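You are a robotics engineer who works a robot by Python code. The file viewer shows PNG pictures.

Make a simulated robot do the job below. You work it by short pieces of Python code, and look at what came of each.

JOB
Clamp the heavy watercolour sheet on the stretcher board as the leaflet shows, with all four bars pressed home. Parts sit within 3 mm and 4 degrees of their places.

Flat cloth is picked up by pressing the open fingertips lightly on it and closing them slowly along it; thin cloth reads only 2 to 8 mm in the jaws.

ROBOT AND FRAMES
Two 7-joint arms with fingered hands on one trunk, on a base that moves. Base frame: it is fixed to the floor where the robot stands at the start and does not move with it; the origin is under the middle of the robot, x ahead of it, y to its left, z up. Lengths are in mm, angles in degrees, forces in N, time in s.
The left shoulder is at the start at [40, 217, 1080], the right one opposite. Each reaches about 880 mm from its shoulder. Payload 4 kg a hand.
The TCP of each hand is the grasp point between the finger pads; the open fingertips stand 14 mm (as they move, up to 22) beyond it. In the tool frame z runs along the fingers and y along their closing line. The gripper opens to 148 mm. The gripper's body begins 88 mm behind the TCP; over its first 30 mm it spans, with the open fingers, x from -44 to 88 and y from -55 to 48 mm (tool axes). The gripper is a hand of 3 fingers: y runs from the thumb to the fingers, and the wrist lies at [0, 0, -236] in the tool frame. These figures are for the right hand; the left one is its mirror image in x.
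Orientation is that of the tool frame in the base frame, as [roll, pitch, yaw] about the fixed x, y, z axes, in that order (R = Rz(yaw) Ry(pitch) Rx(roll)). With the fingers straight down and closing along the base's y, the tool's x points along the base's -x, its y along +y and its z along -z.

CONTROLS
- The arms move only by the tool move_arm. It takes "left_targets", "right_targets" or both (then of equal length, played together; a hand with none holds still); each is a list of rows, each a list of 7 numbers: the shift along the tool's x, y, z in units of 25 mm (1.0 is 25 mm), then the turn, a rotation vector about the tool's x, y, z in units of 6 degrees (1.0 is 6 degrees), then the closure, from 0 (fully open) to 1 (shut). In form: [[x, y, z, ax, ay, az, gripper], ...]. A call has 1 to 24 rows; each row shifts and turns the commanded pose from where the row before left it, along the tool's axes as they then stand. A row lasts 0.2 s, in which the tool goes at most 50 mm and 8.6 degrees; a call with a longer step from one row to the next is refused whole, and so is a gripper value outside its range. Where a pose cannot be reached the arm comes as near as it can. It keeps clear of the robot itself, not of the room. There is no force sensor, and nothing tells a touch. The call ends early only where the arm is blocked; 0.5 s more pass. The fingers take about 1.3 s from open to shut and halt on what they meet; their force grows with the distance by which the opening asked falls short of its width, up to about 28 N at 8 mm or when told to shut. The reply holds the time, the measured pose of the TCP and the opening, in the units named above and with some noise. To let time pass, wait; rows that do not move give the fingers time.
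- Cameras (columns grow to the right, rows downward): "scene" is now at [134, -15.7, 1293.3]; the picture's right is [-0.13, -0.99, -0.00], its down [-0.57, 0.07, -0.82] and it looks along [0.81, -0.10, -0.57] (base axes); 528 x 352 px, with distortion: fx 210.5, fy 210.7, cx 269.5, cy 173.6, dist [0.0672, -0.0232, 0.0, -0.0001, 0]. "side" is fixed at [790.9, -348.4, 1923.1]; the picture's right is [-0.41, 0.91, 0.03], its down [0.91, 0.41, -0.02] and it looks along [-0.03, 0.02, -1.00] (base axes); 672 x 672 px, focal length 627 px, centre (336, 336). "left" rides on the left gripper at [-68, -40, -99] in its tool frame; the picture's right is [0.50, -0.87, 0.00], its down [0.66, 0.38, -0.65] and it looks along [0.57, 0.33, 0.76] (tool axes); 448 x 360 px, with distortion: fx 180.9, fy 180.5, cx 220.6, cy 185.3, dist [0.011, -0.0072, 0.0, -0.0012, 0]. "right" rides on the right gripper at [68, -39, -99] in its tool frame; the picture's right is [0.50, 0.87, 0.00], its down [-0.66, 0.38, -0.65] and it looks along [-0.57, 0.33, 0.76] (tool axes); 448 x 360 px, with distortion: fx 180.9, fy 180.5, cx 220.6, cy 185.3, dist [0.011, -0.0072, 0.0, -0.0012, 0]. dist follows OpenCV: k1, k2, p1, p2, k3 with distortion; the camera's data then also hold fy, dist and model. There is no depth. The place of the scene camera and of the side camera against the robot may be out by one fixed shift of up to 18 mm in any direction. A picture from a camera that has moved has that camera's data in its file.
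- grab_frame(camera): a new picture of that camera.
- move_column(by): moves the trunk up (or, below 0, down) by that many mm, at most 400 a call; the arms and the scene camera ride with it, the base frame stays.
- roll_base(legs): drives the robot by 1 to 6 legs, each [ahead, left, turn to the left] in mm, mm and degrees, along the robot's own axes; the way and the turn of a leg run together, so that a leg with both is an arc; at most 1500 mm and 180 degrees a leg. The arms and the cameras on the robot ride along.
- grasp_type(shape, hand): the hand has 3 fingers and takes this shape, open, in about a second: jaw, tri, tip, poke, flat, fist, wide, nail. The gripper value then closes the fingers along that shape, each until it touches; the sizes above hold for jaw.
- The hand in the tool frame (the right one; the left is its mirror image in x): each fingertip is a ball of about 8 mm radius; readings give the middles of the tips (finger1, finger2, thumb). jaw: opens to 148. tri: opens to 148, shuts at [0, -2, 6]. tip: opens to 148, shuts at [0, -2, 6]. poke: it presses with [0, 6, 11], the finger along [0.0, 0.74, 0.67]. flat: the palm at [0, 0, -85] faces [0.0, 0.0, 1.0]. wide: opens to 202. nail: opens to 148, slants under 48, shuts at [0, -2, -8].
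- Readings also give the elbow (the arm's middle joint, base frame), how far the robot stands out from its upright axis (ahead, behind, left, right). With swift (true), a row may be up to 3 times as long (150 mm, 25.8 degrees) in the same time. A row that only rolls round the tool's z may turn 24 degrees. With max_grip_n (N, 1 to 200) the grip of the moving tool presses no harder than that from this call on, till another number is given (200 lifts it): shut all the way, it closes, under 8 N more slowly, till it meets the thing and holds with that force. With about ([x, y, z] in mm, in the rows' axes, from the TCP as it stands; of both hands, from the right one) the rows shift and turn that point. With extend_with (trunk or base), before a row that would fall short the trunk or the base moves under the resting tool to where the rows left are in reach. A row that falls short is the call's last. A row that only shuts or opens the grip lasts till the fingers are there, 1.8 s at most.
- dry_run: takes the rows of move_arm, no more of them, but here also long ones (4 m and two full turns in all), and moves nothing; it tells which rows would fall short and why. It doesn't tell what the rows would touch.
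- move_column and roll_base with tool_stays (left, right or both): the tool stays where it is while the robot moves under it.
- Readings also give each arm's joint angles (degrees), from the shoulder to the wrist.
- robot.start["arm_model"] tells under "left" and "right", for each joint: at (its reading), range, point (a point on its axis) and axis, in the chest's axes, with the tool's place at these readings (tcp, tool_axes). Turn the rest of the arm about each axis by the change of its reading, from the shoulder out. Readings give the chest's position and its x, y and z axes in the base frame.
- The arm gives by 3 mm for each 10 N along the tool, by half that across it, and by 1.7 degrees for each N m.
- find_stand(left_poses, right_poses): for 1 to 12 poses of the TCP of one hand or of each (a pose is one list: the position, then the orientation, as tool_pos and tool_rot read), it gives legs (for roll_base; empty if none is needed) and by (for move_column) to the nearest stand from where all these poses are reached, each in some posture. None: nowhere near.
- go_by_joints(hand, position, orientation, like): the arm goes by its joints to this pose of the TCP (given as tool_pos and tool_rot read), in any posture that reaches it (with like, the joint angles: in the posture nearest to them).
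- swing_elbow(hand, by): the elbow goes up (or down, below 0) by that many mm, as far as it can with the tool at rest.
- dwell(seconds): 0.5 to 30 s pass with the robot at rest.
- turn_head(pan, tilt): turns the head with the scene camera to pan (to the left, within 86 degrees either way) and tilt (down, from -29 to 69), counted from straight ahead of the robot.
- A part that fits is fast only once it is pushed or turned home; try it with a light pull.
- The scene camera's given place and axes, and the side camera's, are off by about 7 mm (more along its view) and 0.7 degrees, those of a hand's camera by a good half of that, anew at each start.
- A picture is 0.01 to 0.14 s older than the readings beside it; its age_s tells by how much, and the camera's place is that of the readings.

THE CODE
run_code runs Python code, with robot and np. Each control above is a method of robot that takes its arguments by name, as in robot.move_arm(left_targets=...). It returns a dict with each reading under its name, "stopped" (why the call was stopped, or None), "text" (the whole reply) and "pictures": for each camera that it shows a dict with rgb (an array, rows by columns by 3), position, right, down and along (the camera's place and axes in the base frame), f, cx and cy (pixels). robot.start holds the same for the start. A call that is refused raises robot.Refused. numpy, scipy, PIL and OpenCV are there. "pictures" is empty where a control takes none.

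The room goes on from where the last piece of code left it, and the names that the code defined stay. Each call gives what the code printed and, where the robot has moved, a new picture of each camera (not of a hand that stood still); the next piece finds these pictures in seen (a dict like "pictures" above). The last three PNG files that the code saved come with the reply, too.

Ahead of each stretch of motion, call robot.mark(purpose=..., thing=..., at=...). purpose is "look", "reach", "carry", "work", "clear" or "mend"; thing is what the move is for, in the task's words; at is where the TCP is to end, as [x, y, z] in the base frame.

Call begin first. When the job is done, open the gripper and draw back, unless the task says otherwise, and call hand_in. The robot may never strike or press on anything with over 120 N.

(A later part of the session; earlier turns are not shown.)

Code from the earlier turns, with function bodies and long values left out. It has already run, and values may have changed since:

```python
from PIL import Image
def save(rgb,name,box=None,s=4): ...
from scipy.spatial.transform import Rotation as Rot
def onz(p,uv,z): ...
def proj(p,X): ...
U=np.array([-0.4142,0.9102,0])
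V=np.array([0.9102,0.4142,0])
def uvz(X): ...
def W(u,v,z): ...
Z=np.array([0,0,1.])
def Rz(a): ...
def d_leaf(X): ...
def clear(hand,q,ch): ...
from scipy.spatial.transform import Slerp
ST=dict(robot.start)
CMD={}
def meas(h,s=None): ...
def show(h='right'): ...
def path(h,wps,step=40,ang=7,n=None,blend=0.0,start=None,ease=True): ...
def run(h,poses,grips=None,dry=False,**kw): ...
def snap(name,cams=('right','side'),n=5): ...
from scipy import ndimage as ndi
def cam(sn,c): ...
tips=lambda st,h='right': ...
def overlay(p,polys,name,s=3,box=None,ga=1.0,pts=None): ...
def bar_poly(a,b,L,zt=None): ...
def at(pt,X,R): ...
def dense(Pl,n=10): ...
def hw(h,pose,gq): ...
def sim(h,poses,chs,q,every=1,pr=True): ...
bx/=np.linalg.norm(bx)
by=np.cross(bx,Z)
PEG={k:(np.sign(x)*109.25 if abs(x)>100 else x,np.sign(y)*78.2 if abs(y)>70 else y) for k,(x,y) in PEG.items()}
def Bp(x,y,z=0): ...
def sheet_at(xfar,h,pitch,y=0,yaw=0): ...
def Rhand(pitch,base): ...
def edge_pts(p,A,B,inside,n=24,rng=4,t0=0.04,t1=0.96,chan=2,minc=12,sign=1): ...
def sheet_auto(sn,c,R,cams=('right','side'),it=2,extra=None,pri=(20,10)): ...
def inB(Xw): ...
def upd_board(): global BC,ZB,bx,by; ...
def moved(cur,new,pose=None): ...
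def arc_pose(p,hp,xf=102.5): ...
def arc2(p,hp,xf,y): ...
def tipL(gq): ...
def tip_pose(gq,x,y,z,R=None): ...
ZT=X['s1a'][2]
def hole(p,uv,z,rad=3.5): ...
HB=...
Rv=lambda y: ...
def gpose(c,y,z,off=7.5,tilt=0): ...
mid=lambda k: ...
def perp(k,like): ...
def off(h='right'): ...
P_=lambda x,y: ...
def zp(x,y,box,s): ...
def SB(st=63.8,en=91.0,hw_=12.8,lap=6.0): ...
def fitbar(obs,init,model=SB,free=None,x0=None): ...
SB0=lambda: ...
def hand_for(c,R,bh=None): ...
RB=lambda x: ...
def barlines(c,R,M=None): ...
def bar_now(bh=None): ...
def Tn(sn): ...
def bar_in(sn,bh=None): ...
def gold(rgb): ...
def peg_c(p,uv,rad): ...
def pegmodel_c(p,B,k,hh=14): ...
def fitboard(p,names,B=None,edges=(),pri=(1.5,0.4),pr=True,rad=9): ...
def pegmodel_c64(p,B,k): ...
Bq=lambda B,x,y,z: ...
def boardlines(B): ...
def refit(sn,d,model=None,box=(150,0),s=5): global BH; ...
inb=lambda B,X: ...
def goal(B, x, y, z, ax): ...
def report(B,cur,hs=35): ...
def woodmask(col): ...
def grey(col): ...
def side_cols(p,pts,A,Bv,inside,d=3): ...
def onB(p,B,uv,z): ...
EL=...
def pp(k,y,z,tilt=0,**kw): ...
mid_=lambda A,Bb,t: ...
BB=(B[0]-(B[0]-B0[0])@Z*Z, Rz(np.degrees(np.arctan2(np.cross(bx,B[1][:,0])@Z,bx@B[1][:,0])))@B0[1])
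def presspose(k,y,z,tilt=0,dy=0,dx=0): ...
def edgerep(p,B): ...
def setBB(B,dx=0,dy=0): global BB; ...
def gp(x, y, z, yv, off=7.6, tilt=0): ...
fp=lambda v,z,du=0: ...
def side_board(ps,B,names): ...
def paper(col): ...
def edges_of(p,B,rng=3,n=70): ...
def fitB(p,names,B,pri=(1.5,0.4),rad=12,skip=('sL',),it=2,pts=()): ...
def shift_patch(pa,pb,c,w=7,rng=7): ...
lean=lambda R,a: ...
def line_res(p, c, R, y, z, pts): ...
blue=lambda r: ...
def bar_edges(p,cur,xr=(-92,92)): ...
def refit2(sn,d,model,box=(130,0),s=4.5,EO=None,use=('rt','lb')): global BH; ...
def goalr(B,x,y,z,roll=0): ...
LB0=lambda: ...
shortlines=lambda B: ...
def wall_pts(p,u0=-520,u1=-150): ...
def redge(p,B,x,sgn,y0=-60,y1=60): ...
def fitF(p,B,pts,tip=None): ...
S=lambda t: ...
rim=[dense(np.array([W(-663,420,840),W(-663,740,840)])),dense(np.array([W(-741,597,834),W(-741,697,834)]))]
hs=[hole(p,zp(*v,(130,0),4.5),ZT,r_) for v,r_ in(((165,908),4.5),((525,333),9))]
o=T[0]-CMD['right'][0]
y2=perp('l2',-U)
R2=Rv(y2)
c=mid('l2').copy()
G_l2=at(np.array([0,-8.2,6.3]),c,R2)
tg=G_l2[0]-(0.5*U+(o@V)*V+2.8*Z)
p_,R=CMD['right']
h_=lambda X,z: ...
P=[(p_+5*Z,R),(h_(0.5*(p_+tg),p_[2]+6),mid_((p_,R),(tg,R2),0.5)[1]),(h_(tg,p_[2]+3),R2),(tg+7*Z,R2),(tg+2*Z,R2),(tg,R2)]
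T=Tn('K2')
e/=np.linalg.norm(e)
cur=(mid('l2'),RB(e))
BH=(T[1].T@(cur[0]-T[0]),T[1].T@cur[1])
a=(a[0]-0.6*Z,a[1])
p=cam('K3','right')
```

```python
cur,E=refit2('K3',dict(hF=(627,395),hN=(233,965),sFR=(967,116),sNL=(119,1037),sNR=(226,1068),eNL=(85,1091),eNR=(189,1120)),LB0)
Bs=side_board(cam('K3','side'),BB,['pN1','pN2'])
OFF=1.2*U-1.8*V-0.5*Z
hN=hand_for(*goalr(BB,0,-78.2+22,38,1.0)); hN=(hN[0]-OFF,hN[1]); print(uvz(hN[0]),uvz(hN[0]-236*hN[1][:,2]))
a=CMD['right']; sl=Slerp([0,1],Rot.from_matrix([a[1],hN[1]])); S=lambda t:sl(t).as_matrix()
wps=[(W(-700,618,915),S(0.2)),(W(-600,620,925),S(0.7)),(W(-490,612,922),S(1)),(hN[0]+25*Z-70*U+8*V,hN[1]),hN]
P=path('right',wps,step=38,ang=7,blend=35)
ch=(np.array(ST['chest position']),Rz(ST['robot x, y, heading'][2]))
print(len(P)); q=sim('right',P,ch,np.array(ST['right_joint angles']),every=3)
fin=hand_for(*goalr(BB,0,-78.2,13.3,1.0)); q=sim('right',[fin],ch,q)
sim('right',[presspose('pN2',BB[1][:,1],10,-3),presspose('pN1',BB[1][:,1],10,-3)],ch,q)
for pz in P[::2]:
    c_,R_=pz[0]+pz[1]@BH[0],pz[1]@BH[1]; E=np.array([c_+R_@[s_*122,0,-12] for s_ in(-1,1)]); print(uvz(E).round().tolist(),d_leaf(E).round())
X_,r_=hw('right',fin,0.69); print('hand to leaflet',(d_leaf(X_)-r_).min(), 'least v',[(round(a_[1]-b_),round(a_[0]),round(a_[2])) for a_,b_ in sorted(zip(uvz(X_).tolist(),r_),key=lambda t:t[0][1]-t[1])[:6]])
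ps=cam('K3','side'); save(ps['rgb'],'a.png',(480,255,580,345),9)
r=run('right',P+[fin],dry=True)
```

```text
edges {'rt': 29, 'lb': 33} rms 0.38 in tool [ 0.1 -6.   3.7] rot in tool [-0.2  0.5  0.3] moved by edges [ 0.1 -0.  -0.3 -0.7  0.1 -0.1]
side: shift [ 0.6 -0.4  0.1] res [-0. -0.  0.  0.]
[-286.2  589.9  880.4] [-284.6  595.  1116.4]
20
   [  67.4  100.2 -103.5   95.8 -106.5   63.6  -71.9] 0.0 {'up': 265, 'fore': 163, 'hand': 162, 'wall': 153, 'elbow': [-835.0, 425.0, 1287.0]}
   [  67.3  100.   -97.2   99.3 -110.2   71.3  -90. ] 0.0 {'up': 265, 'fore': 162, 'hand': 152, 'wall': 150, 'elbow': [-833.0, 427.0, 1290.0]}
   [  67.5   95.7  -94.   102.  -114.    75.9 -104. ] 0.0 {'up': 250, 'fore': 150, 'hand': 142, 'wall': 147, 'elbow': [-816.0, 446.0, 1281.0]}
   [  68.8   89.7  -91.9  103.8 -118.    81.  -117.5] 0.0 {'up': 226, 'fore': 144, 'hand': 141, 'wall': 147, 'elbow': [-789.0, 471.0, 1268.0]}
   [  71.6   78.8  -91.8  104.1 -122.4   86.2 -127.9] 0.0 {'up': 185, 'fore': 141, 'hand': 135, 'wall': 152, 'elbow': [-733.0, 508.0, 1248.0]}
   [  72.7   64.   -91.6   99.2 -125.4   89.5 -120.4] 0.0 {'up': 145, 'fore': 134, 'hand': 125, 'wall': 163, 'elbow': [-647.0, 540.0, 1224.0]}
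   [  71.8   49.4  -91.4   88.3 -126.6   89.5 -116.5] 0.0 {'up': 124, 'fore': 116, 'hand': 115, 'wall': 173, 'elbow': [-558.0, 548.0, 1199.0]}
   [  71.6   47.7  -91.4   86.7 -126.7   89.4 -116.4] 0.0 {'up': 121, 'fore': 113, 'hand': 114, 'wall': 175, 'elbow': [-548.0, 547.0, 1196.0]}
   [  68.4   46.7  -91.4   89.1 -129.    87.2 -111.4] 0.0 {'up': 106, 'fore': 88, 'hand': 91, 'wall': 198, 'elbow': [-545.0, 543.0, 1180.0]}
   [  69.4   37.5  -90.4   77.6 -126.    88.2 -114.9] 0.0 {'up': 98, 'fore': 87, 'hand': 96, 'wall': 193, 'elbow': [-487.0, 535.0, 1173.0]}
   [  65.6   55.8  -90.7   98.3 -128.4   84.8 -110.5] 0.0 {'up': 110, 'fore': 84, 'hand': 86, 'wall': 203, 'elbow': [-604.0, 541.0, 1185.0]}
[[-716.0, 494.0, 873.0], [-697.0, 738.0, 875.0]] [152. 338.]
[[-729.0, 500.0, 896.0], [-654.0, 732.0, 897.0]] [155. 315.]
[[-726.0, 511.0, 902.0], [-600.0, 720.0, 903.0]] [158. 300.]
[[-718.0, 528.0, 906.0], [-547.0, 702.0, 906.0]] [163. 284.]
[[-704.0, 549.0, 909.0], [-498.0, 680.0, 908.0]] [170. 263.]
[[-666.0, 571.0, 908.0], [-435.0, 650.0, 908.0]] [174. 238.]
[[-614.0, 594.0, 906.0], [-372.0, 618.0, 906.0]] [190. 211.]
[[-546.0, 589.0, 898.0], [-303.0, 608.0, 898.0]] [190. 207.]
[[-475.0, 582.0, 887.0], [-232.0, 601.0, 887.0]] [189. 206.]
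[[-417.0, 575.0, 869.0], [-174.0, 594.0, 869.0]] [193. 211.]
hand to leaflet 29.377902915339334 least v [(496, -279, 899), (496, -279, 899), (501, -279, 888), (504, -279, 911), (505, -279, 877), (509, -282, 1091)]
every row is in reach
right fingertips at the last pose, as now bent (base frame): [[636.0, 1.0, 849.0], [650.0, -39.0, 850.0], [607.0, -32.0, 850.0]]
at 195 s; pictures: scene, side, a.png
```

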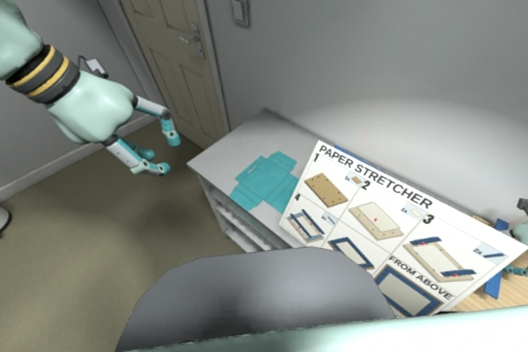

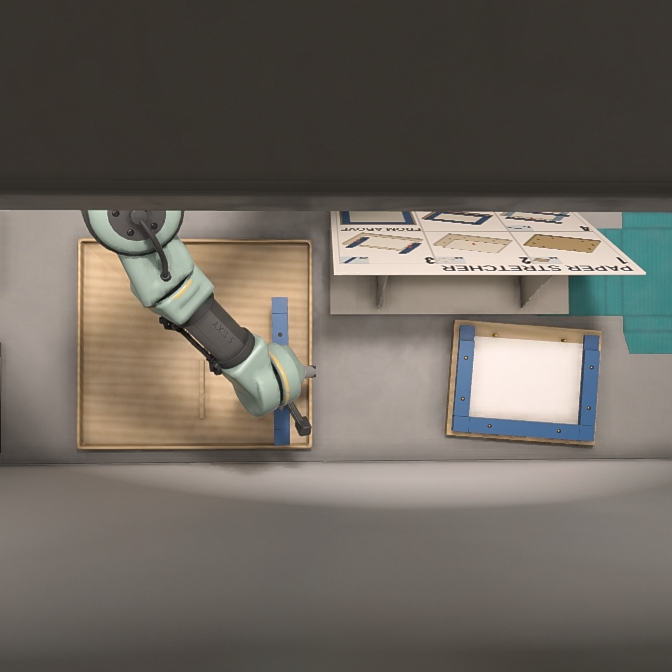

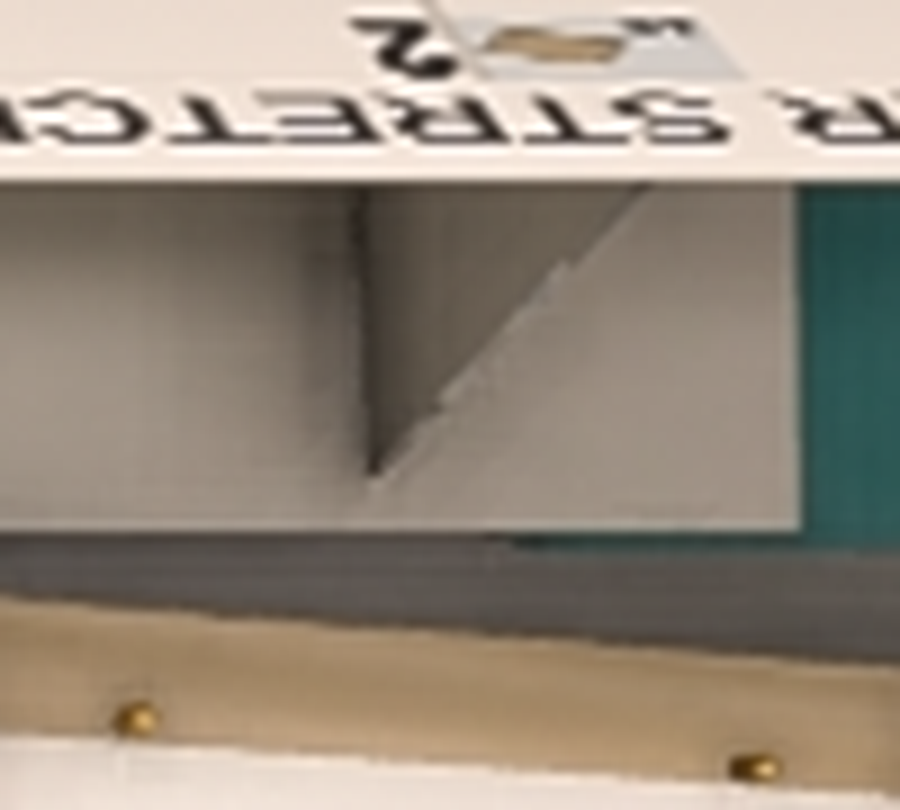

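```python
foot=onz(ps,[zp(375,482,(480,255),9)],821)[0]; print('foot',uvz(foot))
o_=np.array(ps['position']); SV=[]
for uv in ((440,410),(565,265),(650,185)):
    X_=onz(ps,[zp(*uv,(480,255),9)],0)[0]; t=((foot-o_)@U)/((X_-o_)@U); SV.append(uvz(o_+t*(X_-o_)))
print(np.array(SV).round())
SV=np.array([uvz(foot)]+SV); vs=np.polyval(np.polyfit(SV[:,2],SV[:,1],1),899); print('strut v at knuckle height',vs)
if vs<488:
    r=run('right',P); show('right')
    s=snap('K4',('right','side'),6); p=cam('K4','right')
    overlay(p,boardlines(BB)+shortlines(BB)+barlines(*bar_in('K4'),LB0()),'a.png',s=2.6)
    save(p['rgb'],'b.png',(130,0,370,260),4.5)
    print(clear('right',np.array(ST['right_joint angles']),(np.array(ST['chest position']),ch[1])))
```

```text
foot [-286.7  508.5  821. ]
[[-287.  497.  859.]
 [-287.  476.  924.]
 [-287.  467.  965.]]
strut v at knuckle height 485.0610121540166
t 200.1 right uvz [-285.2  589.   877.8] err uvz [ 1.  -0.9 -2.6] rot err [0.1 0.1 0. ] w 38.1 
  tips [[21.1, 11.3, 4.2], [-20.3, 13.2, 4.2], [-0.5, -26.2, 5.2]] 
  q [71.8, 48.3, -91.0, 88.6, -127.3, 89.9, -115.4] elbow [-549.7  551.1 1196.1] chest z 1277.5
{'up': 122, 'fore': 112, 'hand': 109, 'wall': 179, 'elbow': [-549.0, 548.0, 1197.0]}
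at 200 s; pictures: scene, right, side, a.png, b.png
```

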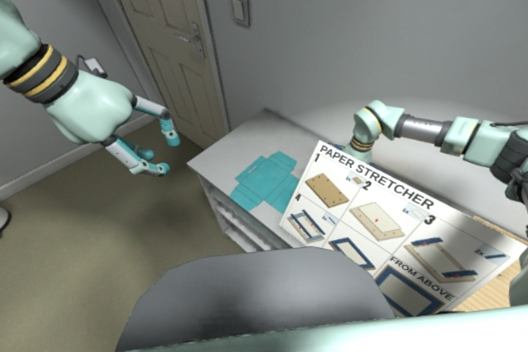

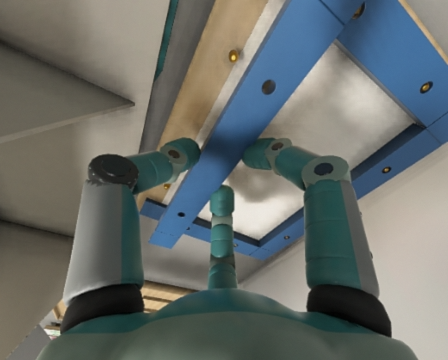

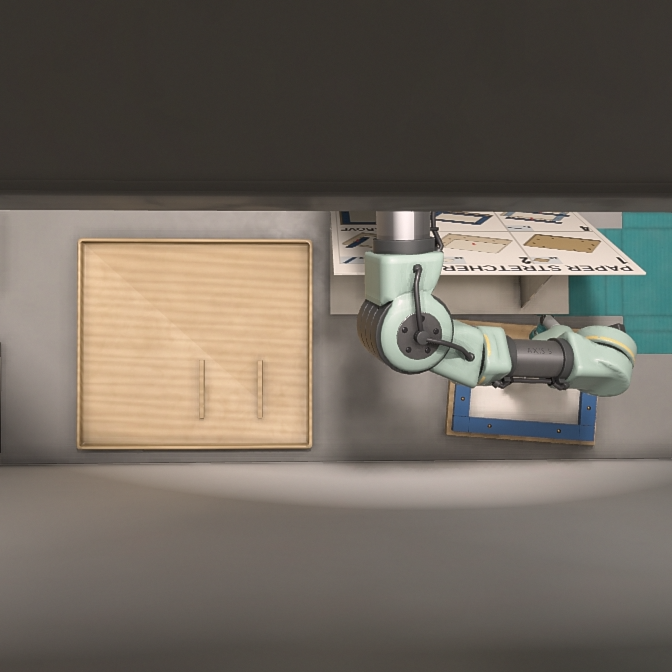

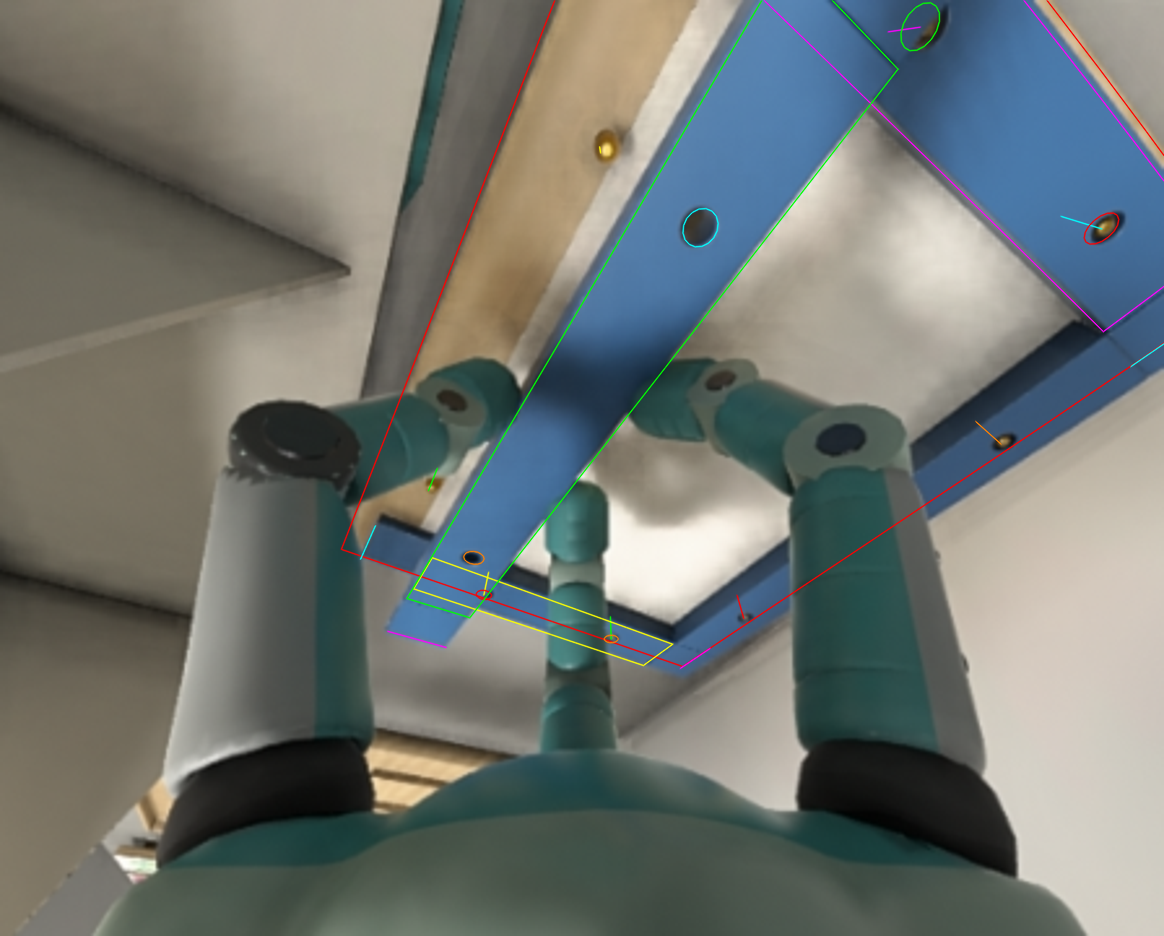

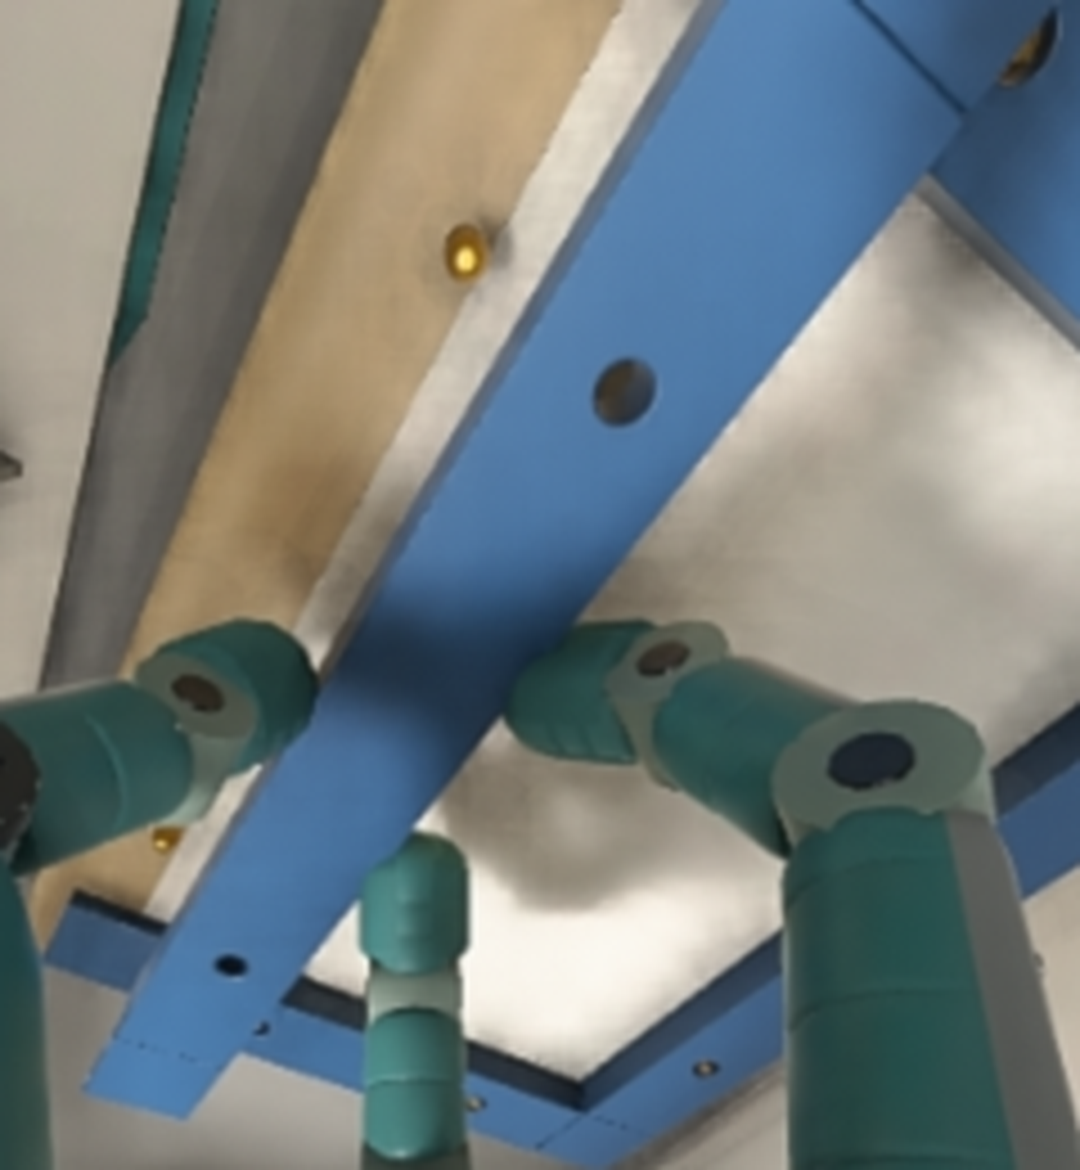

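```python
cur,E=refit2('K4',dict(hF=(625,392),hN=(231,965),sFR=(963,112),sNL=(117,1037),eNL=(84,1088),eNR=(187,1119)),LB0)
def top_c(p,uv,rad):   # centre of a hole with its peg, against the blue top
    G=-blue(p['rgb']); c=np.array(uv,float)
    for it in range(5):
        gx,gy=np.meshgrid(np.arange(-rad,rad+.01,.25),np.arange(-rad,rad+.01,.25)); m=np.hypot(gx,gy)<=rad
        col=np.stack([ndi.map_coordinates(p['rgb'][...,k],[c[1]+gy,c[0]+gx],order=1) for k in range(3)],-1); bg=np.median(col[m&(np.hypot(gx,gy)>0.8*rad)],0)
        d=np.linalg.norm(col-bg,axis=-1); w=ndi.binary_fill_holes((d>0.3*np.linalg.norm(bg))&m).astype(float); c=c+[(w*gx).sum()/w.sum(),(w*gy).sum()/w.sum()]
    return c
def tops(p,B,names):
    out=[]
    for k in names:
        X_=Bq(B,*PEG[k],13.3); uv=proj(p,X_)[0]; rad=np.abs(proj(p,[X_+6*bx,X_+6*by,X_-6*by])-uv).max()+1
        out.append(((*PEG[k],13.3),top_c(p,uv,rad)))
    return out
B=fitB(p,['pN2'],BB,pri=(1.5,0.4),it=3,rad=10,skip=('sL','bL','sR','bR','bF','sF'),pts=tops(p,BB,['pL2','pF2','pF1'])); edgerep(p,B); report(B,cur,60)
overlay(p,boardlines(B)+shortlines(B)+barlines(*cur,LB0()),'a.png',s=3.5,box=(110,0,448,270))
```

```text
edges {'rt': 22, 'lb': 29} rms 0.2 in tool [ 0.2 -6.3  3.8] rot in tool [-0.5  0.5  0.2] moved by edges [ 0.1  0.1 -0.3 -1.   0.1 -0.1]
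board at [2.2 1.6 0.9] yaw 1.13 edges {'bN': 30, 'sN': 18} rms 0.66 pt res [ 0.3  0.   0.2  0.1 -0.2  0.1 -0.   0.1]
   bL 13 offset 129.42 slope 0.35 range -4.0 29.0 mean 129.5 sd 0.02
   bN 30 offset -99.86 slope -0.0 range -101.0 71.0 mean -99.86 sd 0.07
   sN 18 offset -74.48 slope -0.28 range -92.0 87.0 mean -74.56 sd 0.1
holes (bottom) on the board [[-59.94, -57.53, 23.14], [60.06, -57.91, 23.78]] bar up [-0.  0.  1.]
at 200 s; pictures: a.png
```

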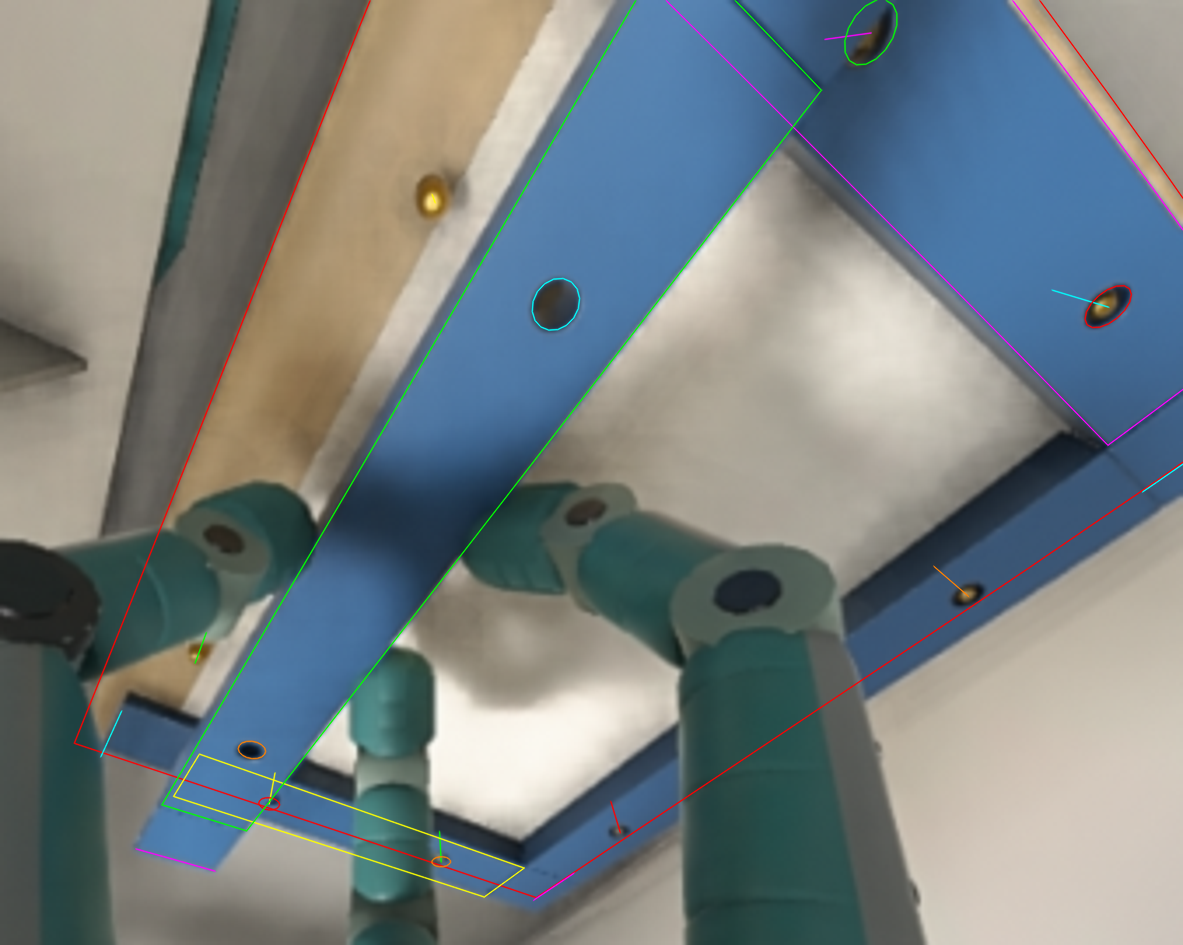

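```python
EL['bN']=(1,-99.8,0); EL['sN']=(1,-74.55,-0.3)
a=moved(cur,goalr(B,0,-78.2,27.8,0.7))
r=run('right',path('right',[(a[0]+2*Z+5*by,a[1]),a],n=4)); show('right')
s=snap('K5',('right','side'),6); p=cam('K5','right')
B=fitB(p,[],B,pri=(1.5,0.4),it=3,skip=('sL','bL','sR','bR','bF','sF'),pts=tops(p,B,['pL1','pF2','pF1'])); edgerep(p,B); report(B,bar_in('K5'),60)
overlay(p,boardlines(B)+shortlines(B)+barlines(*bar_in('K5'),LB0()),'a.png',s=3.5,box=(110,0,448,270))
print(clear('right',np.array(ST['right_joint angles']),(np.array(ST['chest position']),ch[1])))
```

```text
t 201.3 right uvz [-283.5  568.5  873. ] err uvz [ 1.  -0.8  0. ] rot err [ 0.1 -0.  -0.1] w 38.1 
  tips [[21.1, 11.3, 4.2], [-20.3, 13.2, 4.2], [-0.5, -26.2, 5.2]] 
  q [70.9, 47.9, -91.3, 91.7, -128.5, 90.0, -111.9] elbow [-550.8  549.8 1189.9] chest z 1277.5
board at [0.3 0.6 0.9] yaw 0.93 edges {} rms 0.51 pt res [ 0.   0.  -0.1 -0.2  0.1  0.2]
   bL 6 offset 129.34 slope -0.17 range -21.0 -7.0 mean 129.38 sd 0.0
   bR 3 offset -105.26 slope 14.3 range -97.0 -92.0 mean -128.8 sd 0.22
holes (bottom) on the board [[-59.65, -77.12, 18.57], [60.34, -77.0, 17.15]] bar up [0. 0. 1.]
{'up': 118, 'fore': 95, 'hand': 91, 'wall': 198, 'elbow': [-547.0, 547.0, 1192.0]}
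at 201 s; pictures: scene, right, side, a.png
```

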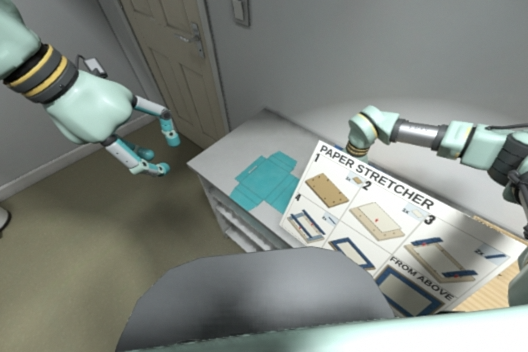

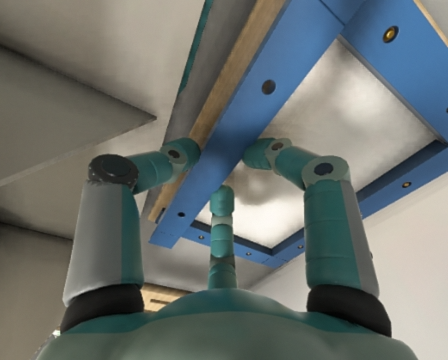

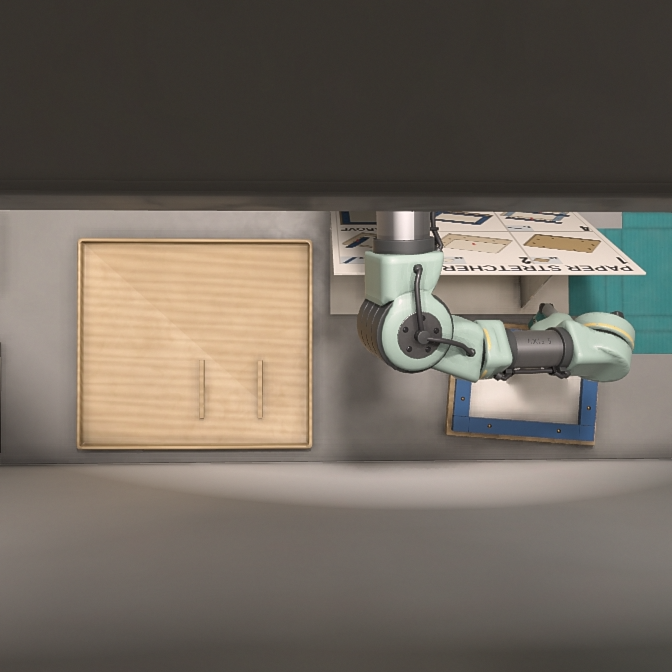

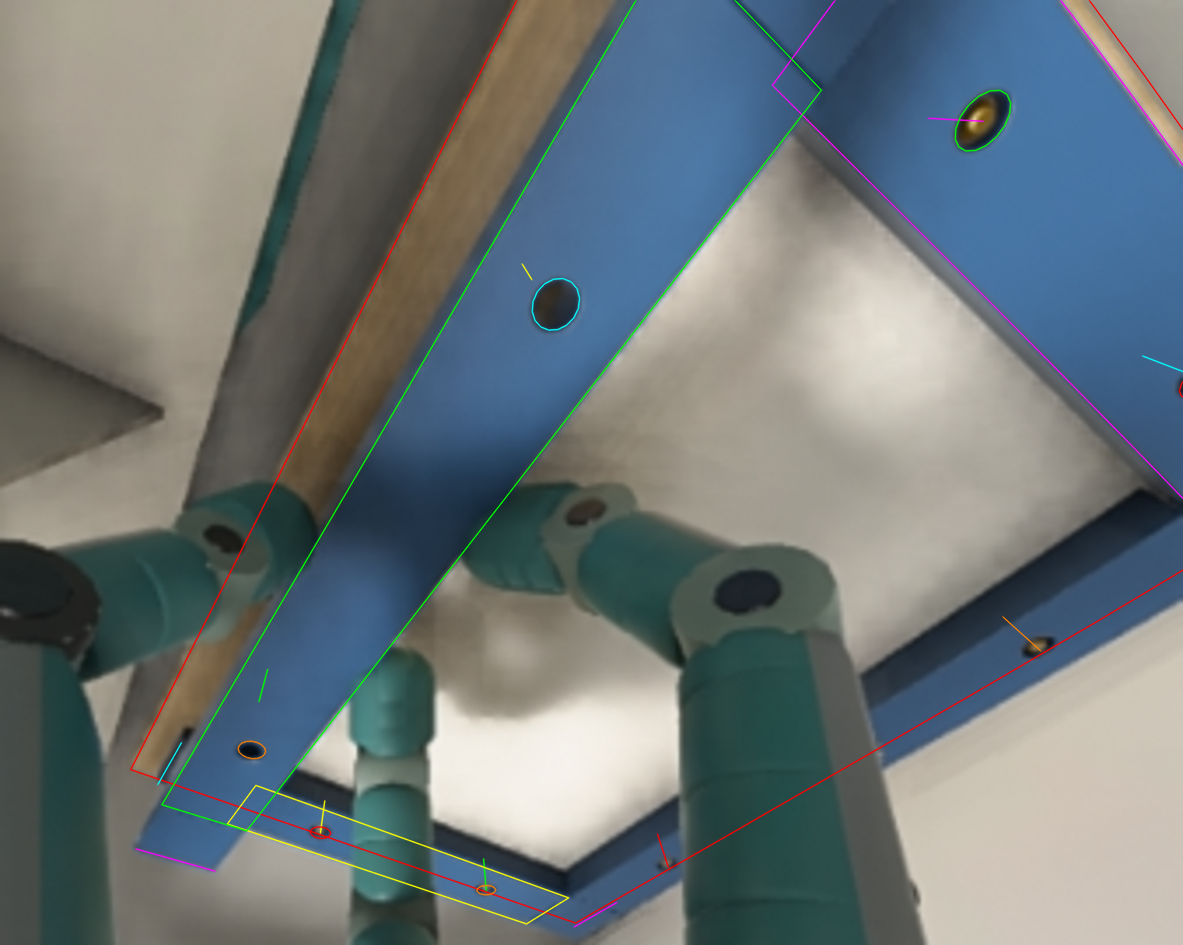

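```python
tiles=[]; org={}
for k in ('pL1','pF2','pF1','pR1','pR2'):
    uv=proj(p,Bq(B,*PEG[k],13.3))[0]; x0,y0=int(uv[0])-12,int(uv[1])-12; org[k]=(x0,y0)
    tiles.append(np.array(Image.fromarray(np.clip(255*(p['rgb']/255)**0.7,0,255).astype(np.uint8)).crop((x0,y0,x0+25,y0+25)).resize((300,300),Image.BICUBIC)))
Image.fromarray(np.hstack(tiles)).save('a.png'); print(org)
```

```text
{'pL1': (378, 22), 'pF2': (394, 173), 'pF1': (288, 234), 'pR1': (188, 225), 'pR2': (236, 241)}
at 201 s; pictures: a.png
```

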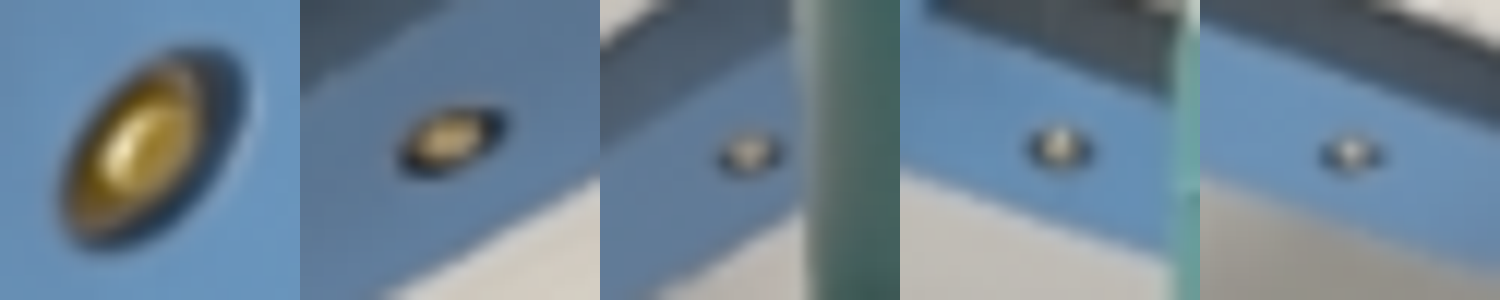

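```python
man={'pL1':(153,150),'pF2':(452-300,143),'pF1':(750-600,156),'pR1':(1061-900,151),'pR2':(1352-1200,156)}
pts=[((*PEG[k],13.3),zp(*v,org[k],12)) for k,v in man.items()]
B=fitB(p,[],BB,pri=(2,0.4),it=3,skip=tuple(EL),pts=pts); report(B,bar_in('K5'),60); print(B[1][:,2])
# the same kind of fit in the earlier picture, as a check against the bare pegs seen there
p4=cam('K4','right'); b_=(130,0)
pts4=[((*PEG['pL2'],13.3),zp(1108,306,(110,0),3.5)),((*PEG['pF2'],13.3),zp(967,595,(110,0),3.5)),((*PEG['pF1'],13.3),zp(706,1069,b_,4.5)),((*PEG['pR2'],13.3),zp(474,1105,b_,4.5))]
Bk=fitB(p4,[],BB,pri=(2,0.4),it=3,skip=tuple(EL),pts=pts4); report(Bk,bar_in('K4'),60)
print('bare peg seen at',onB(p4,Bk,[peg_c(p4,pegmodel_c64(p4,Bk,'pN2'),10)],6.3))
```

```text
board at [0.5 0.8 0.3] yaw 1.12 edges {} rms 0.29 pt res [ 0.  -0.1 -0.2  0.1  0.1  0.1  0.  -0.   0.1 -0. ]
holes (bottom) on the board [[-60.2, -77.21, 18.7], [59.8, -77.48, 17.82]] bar up [0. 0. 1.]
[ 0. -0.  1.]
board at [2.4 1.4 0.3] yaw 1.25 edges {} rms 0.38 pt res [-0.1 -0.1  0.2  0.2 -0.2 -0.   0.1 -0.1]
holes (bottom) on the board [[-60.16, -56.98, 24.36], [59.84, -57.63, 24.64]] bar up [-0.  0.  1.]
bare peg seen at [[ 59.5 -78.2   6.3]]
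at 201 s; pictures: none, as the robot has not moved
```

```python
cur=bar_in('K5'); a=moved(cur,goalr(B,-0.3,-78.3,28,0.7))
r=run('right',[(a[0]-z*Z,a[1]) for z in (0,2,4,6,8.5,11)]); show('right')
s=snap('K6',('right','side'),6); p=cam('K6','right')
B6=fitB(p,[],B,pri=(2,0.4),it=2,skip=tuple(EL),pts=tops(p,B,['pL1','pR1','pR2'])); report(B6,bar_in('K6'),60)
overlay(p,shortlines(B6)+barlines(*bar_in('K6'),LB0()),'a.png',s=3.5,box=(110,0,448,270))
```

```text
t 202.9 right uvz [-284.7  566.4  860. ] err uvz [ 0.  -1.6  0.2] rot err [ 0.2  0.1 -0.3] w 38.2 
  tips [[21.1, 11.3, 4.2], [-20.3, 13.2, 4.2], [-0.5, -26.2, 5.2]] 
  q [69.3, 47.8, -91.3, 91.6, -129.6, 88.0, -110.5] elbow [-550.2  543.3 1186.1] chest z 1277.5
board at [2.1 0.7 1.4] yaw 1.04 edges {} rms 1.82 pt res [-0.   0.  -0.3 -1.6  0.6  0.6]
holes (bottom) on the board [[-59.47, -77.33, 4.55], [60.53, -77.45, 4.78]] bar up [-0.  0.  1.]
at 203 s; pictures: scene, right, side, a.png
```

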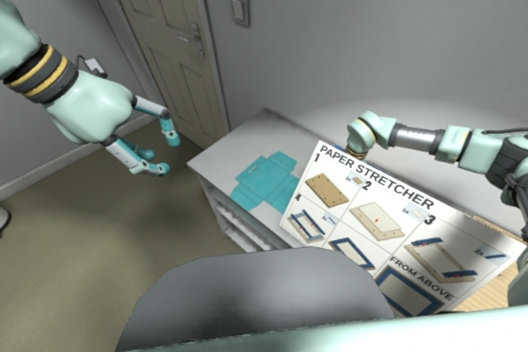

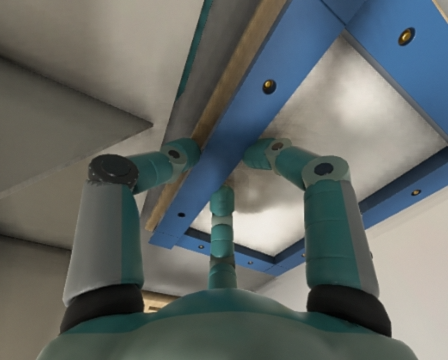

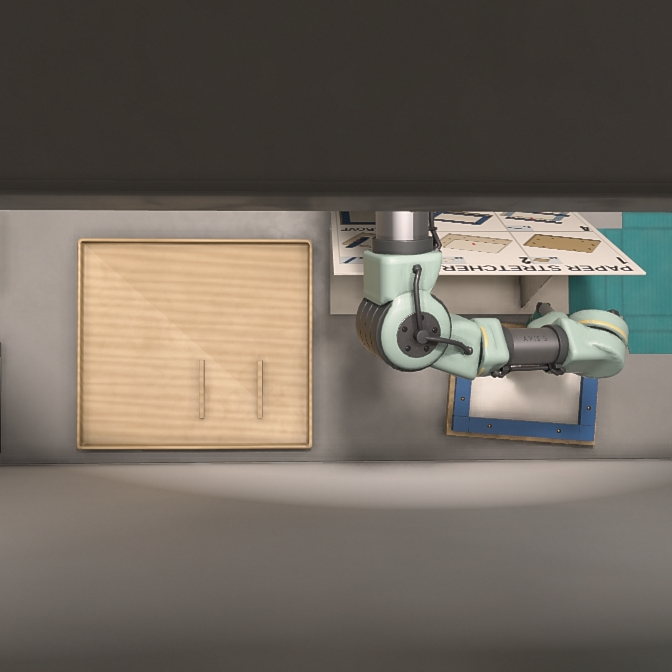

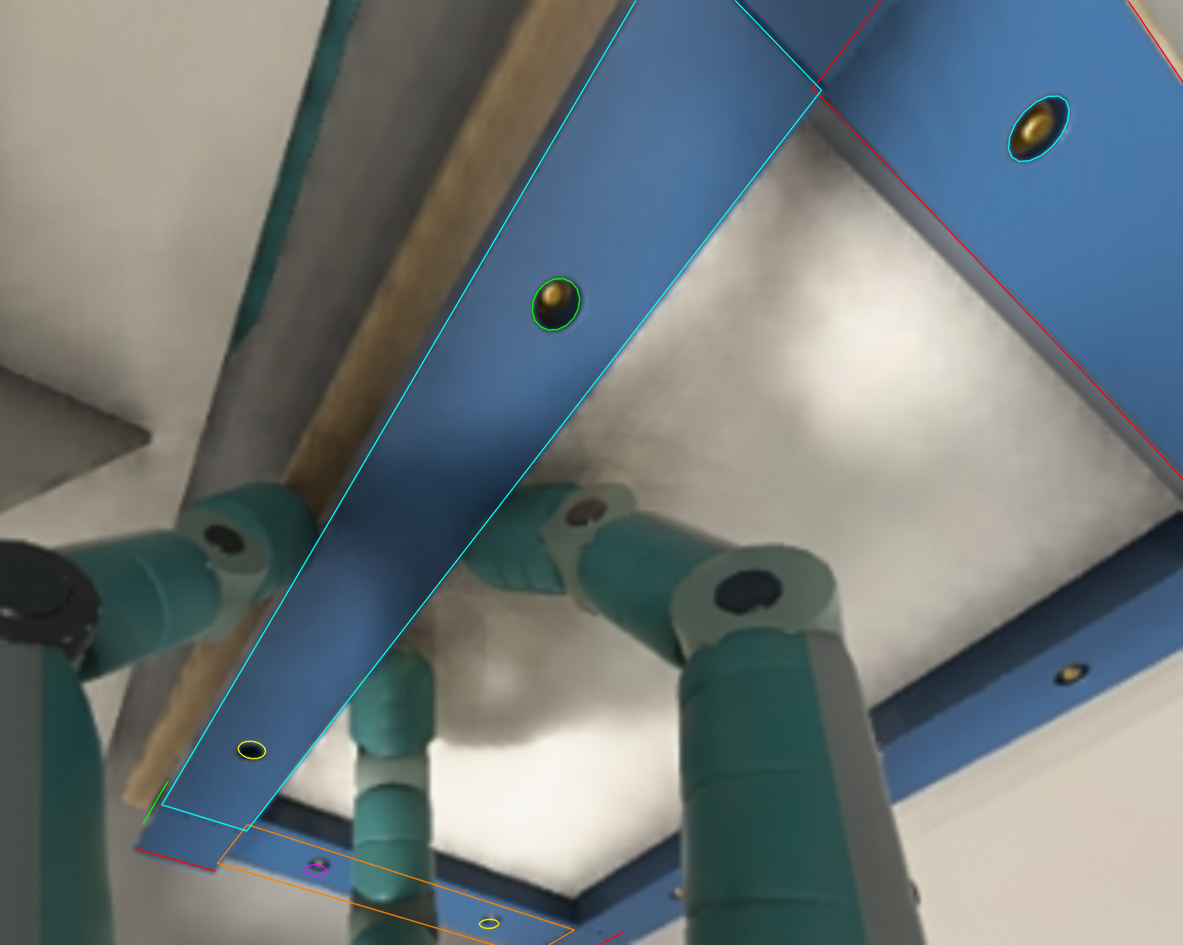

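```python
OFF=1.0*U-1.2*V-0.5*Z; yv=BB[1][:,1]; TL=-3
p_,R=CMD['right']
r=run('right',[(p_-z*Z,R) for z in (1.7,3.2)])
robot.mark(purpose='work',thing='long bar (press it home over each peg)',at=[float(x) for x in presspose('pN2',yv,22,TL)[0]])
p_,R=CMD['right']; a=pp('pN2',yv,30,TL,dy=0.5); up=(p_+20*Z,R)
P=[(p_+0.3*Z,R),(p_+1.5*Z,R),(p_+6*Z,R),(p_+15*Z,R),mid_(up,a,0.2),mid_(up,a,0.55),mid_(up,a,0.9),a,pp('pN2',yv,28,TL,dy=0.5),pp('pN2',yv,27,TL,dy=0.5)]
r=run('right',P,[0.69,0.69,0.69,0.7,0.9,1,1,1,1,1],max_grip_n=200); show('right')
T_=np.array([inb(BB,t) for t in tips(ST)]); print(T_)
s=snap('K7',('right',),5); save(s['right']['rgb'],'a.png',(110,0,448,270),3.5)
if np.abs(T_.mean(0)[:2]-[60,-78.2]).max()<3.5:
    r=run('right',[pp('pN2',yv,z,TL,dy=0.5) for z in (23,18,14,10,10)],1.0); show('right'); print(np.array([inb(BB,t) for t in tips(ST)]))
    s=snap('K8',('right',),5); save(s['right']['rgb'],'b.png',(110,0,448,270),3.5)
print(clear('right',np.array(ST['right_joint angles']),(np.array(ST['chest position']),ch[1])))
```

```text
t 206.8 right uvz [-223.1  564.5  872.9] err uvz [ 0.7 -1.3  1. ] rot err [-0.2  0.  -0. ] w 0.3 
  tips [[6.0, 4.7, 7.6], [-14.1, 7.7, 4.8], [-0.4, -5.5, 7.5]] 
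  q [72.0, 39.0, -90.8, 81.6, -126.2, 90.2, -113.6] elbow [-496.   540.9 1182.2] chest z 1277.6
[[ 65.7 -74.2  26.7]
 [ 45.6 -71.   29.3]
 [ 59.3 -84.3  27.3]]
t 208.1 right uvz [-219.8  565.9  869.7] err uvz [ 4.1  0.1 14.8] rot err [-0.6  0.5 -0.3] w 0.3 
  tips [[3.7, 4.9, 6.1], [-6.4, 3.2, 4.7], [0.0, -4.9, 5.1]] 
  q [71.4, 38.4, -90.7, 80.2, -126.3, 89.1, -113.9] elbow [-493.9  538.8 1181.2] chest z 1277.8
[[ 66.9 -72.7  25. ]
 [ 56.8 -74.3  26.4]
 [ 63.2 -82.5  26.4]]
{'up': 107, 'fore': 91, 'hand': 90, 'wall': 198, 'elbow': [-489.0, 536.0, 1183.0]}
at 208 s; pictures: scene, right, side, a.png, b.png
```

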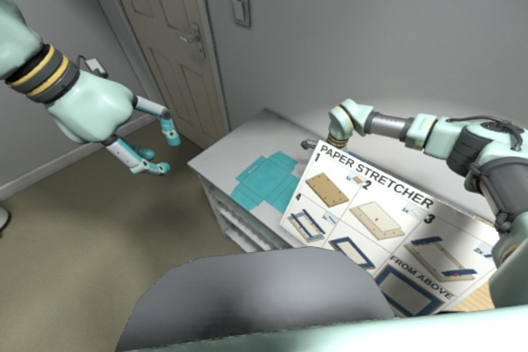

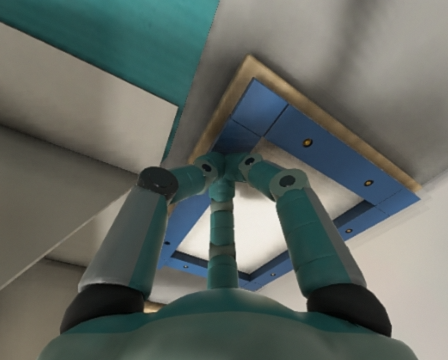

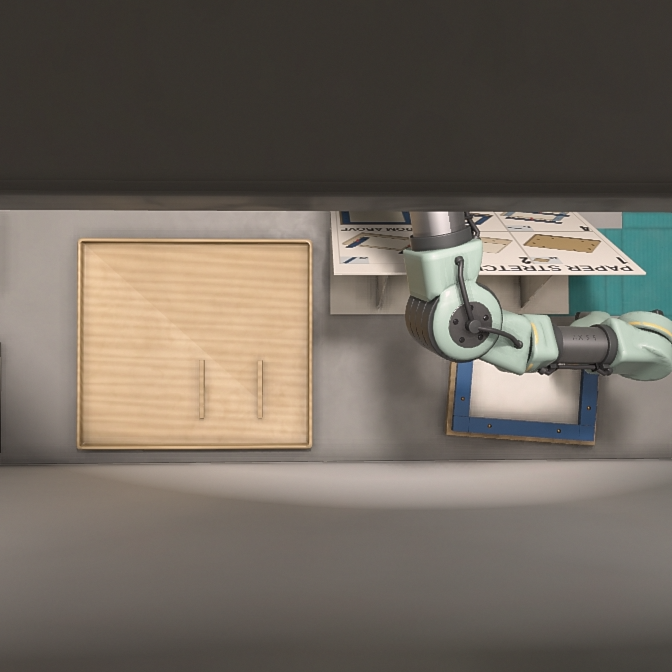

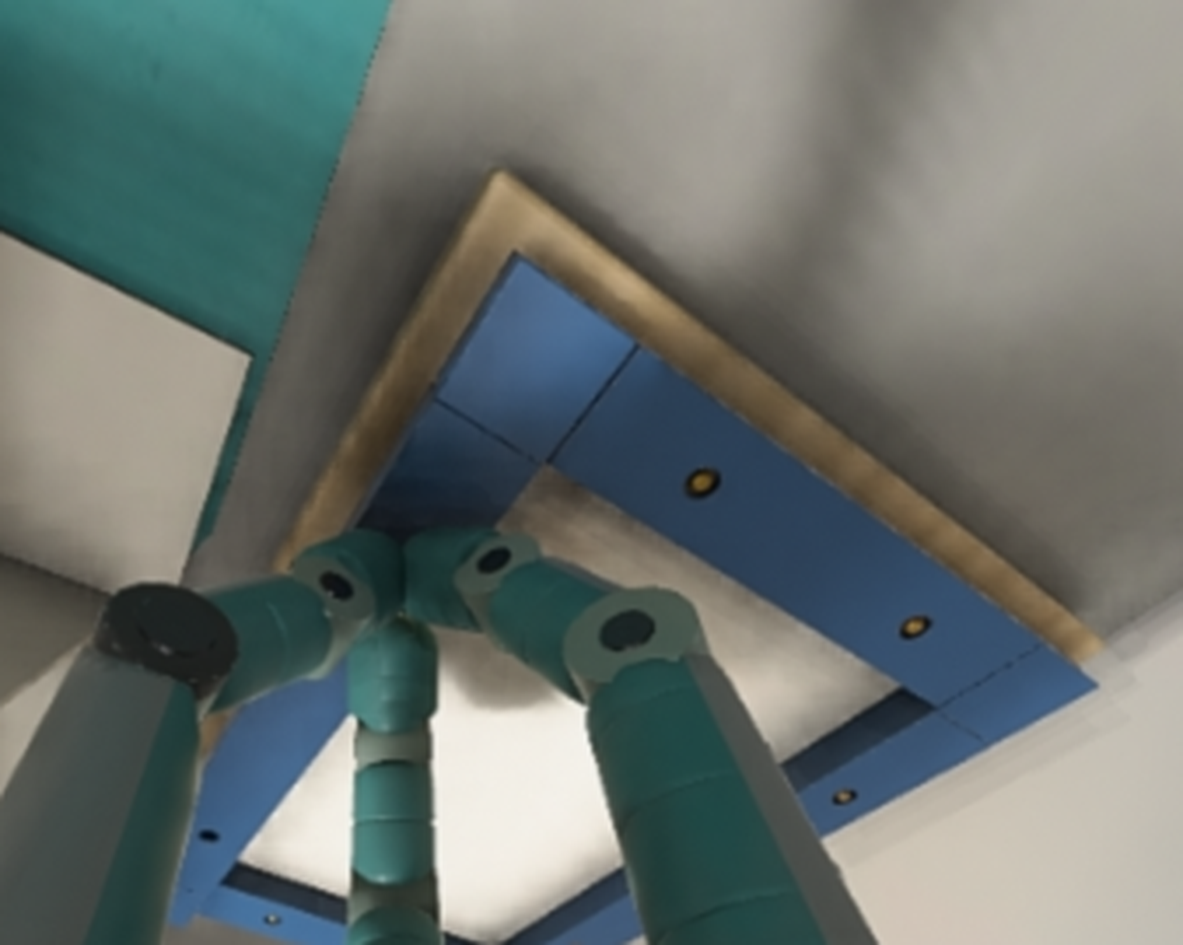

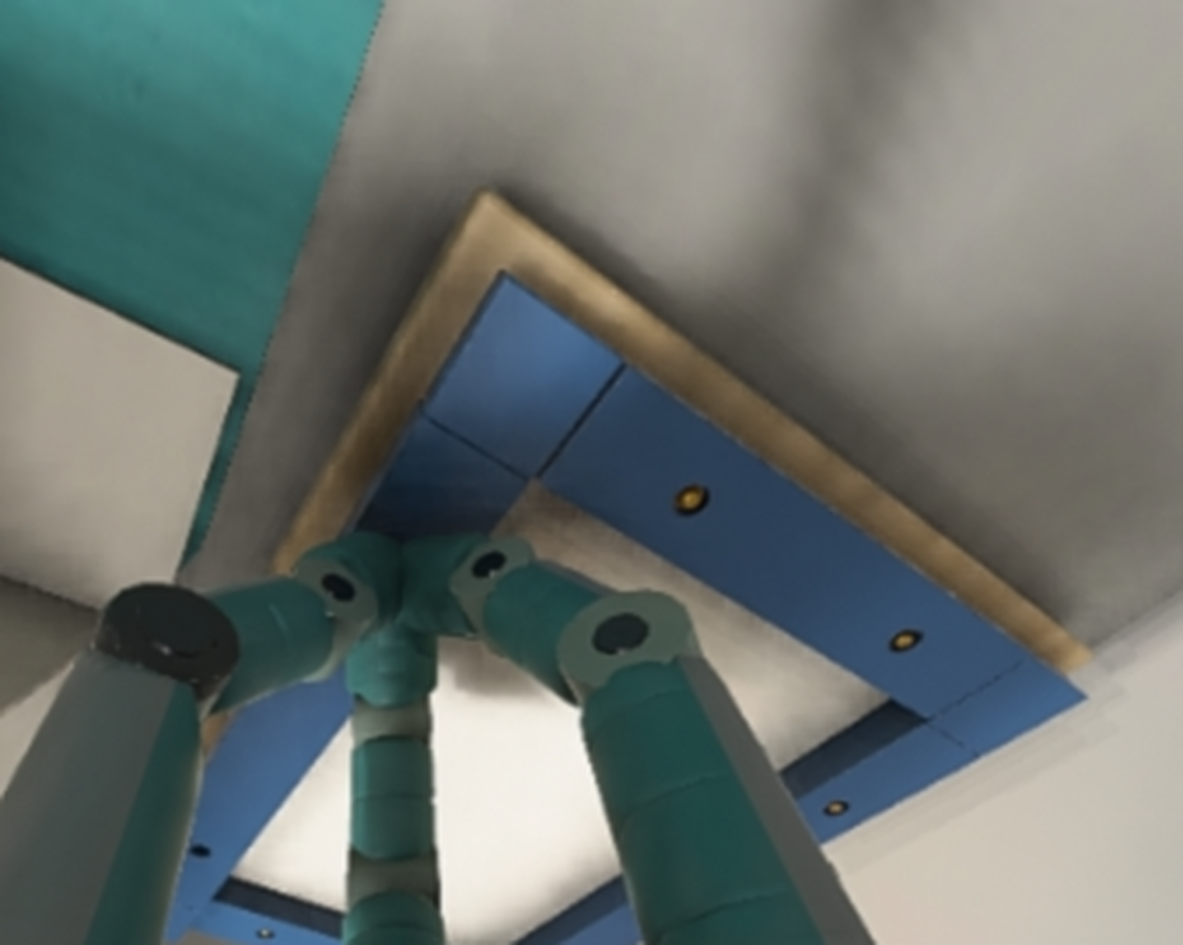

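```python
a=CMD['right']
P=[(a[0]+9*Z,a[1]),(a[0]+19*Z,a[1])]+[pp('pN2',yv,z,TL,dy=dy_,dx=-d) for d,z,dy_ in((16,32,1.5),(50,34,4),(86,33,3),(112,30,1),(120,26,0))]+[pp('pN1',yv,z,TL,dy=0) for z in(22,18,14,10,10)]
r=run('right',P,1.0); show('right'); print(np.array([inb(BB,t) for t in tips(ST)]))
s=snap('K9',('right','side'),6); p=cam('K9','right')
save(p['rgb'],'b.png',None,2.6)
save(s['side']['rgb'],'a.png',(430,305,620,460),6)
```

```text
t 210.6 right uvz [-338.9  555.7  871.4] err uvz [ 4.5 -0.1 16.5] rot err [-0.8  0.8  0. ] w 0.3 
  tips [[3.7, 4.9, 6.1], [-6.4, 3.2, 4.7], [0.0, -4.9, 5.1]] 
  q [68.6, 57.0, -91.6, 100.9, -128.2, 85.8, -109.6] elbow [-610.3  543.  1196.9] chest z 1277.2
[[-52.6 -73.4  26.8]
 [-62.7 -75.1  28.1]
 [-56.3 -83.2  28.1]]
at 211 s; pictures: scene, right, side, b.png, a.png
```

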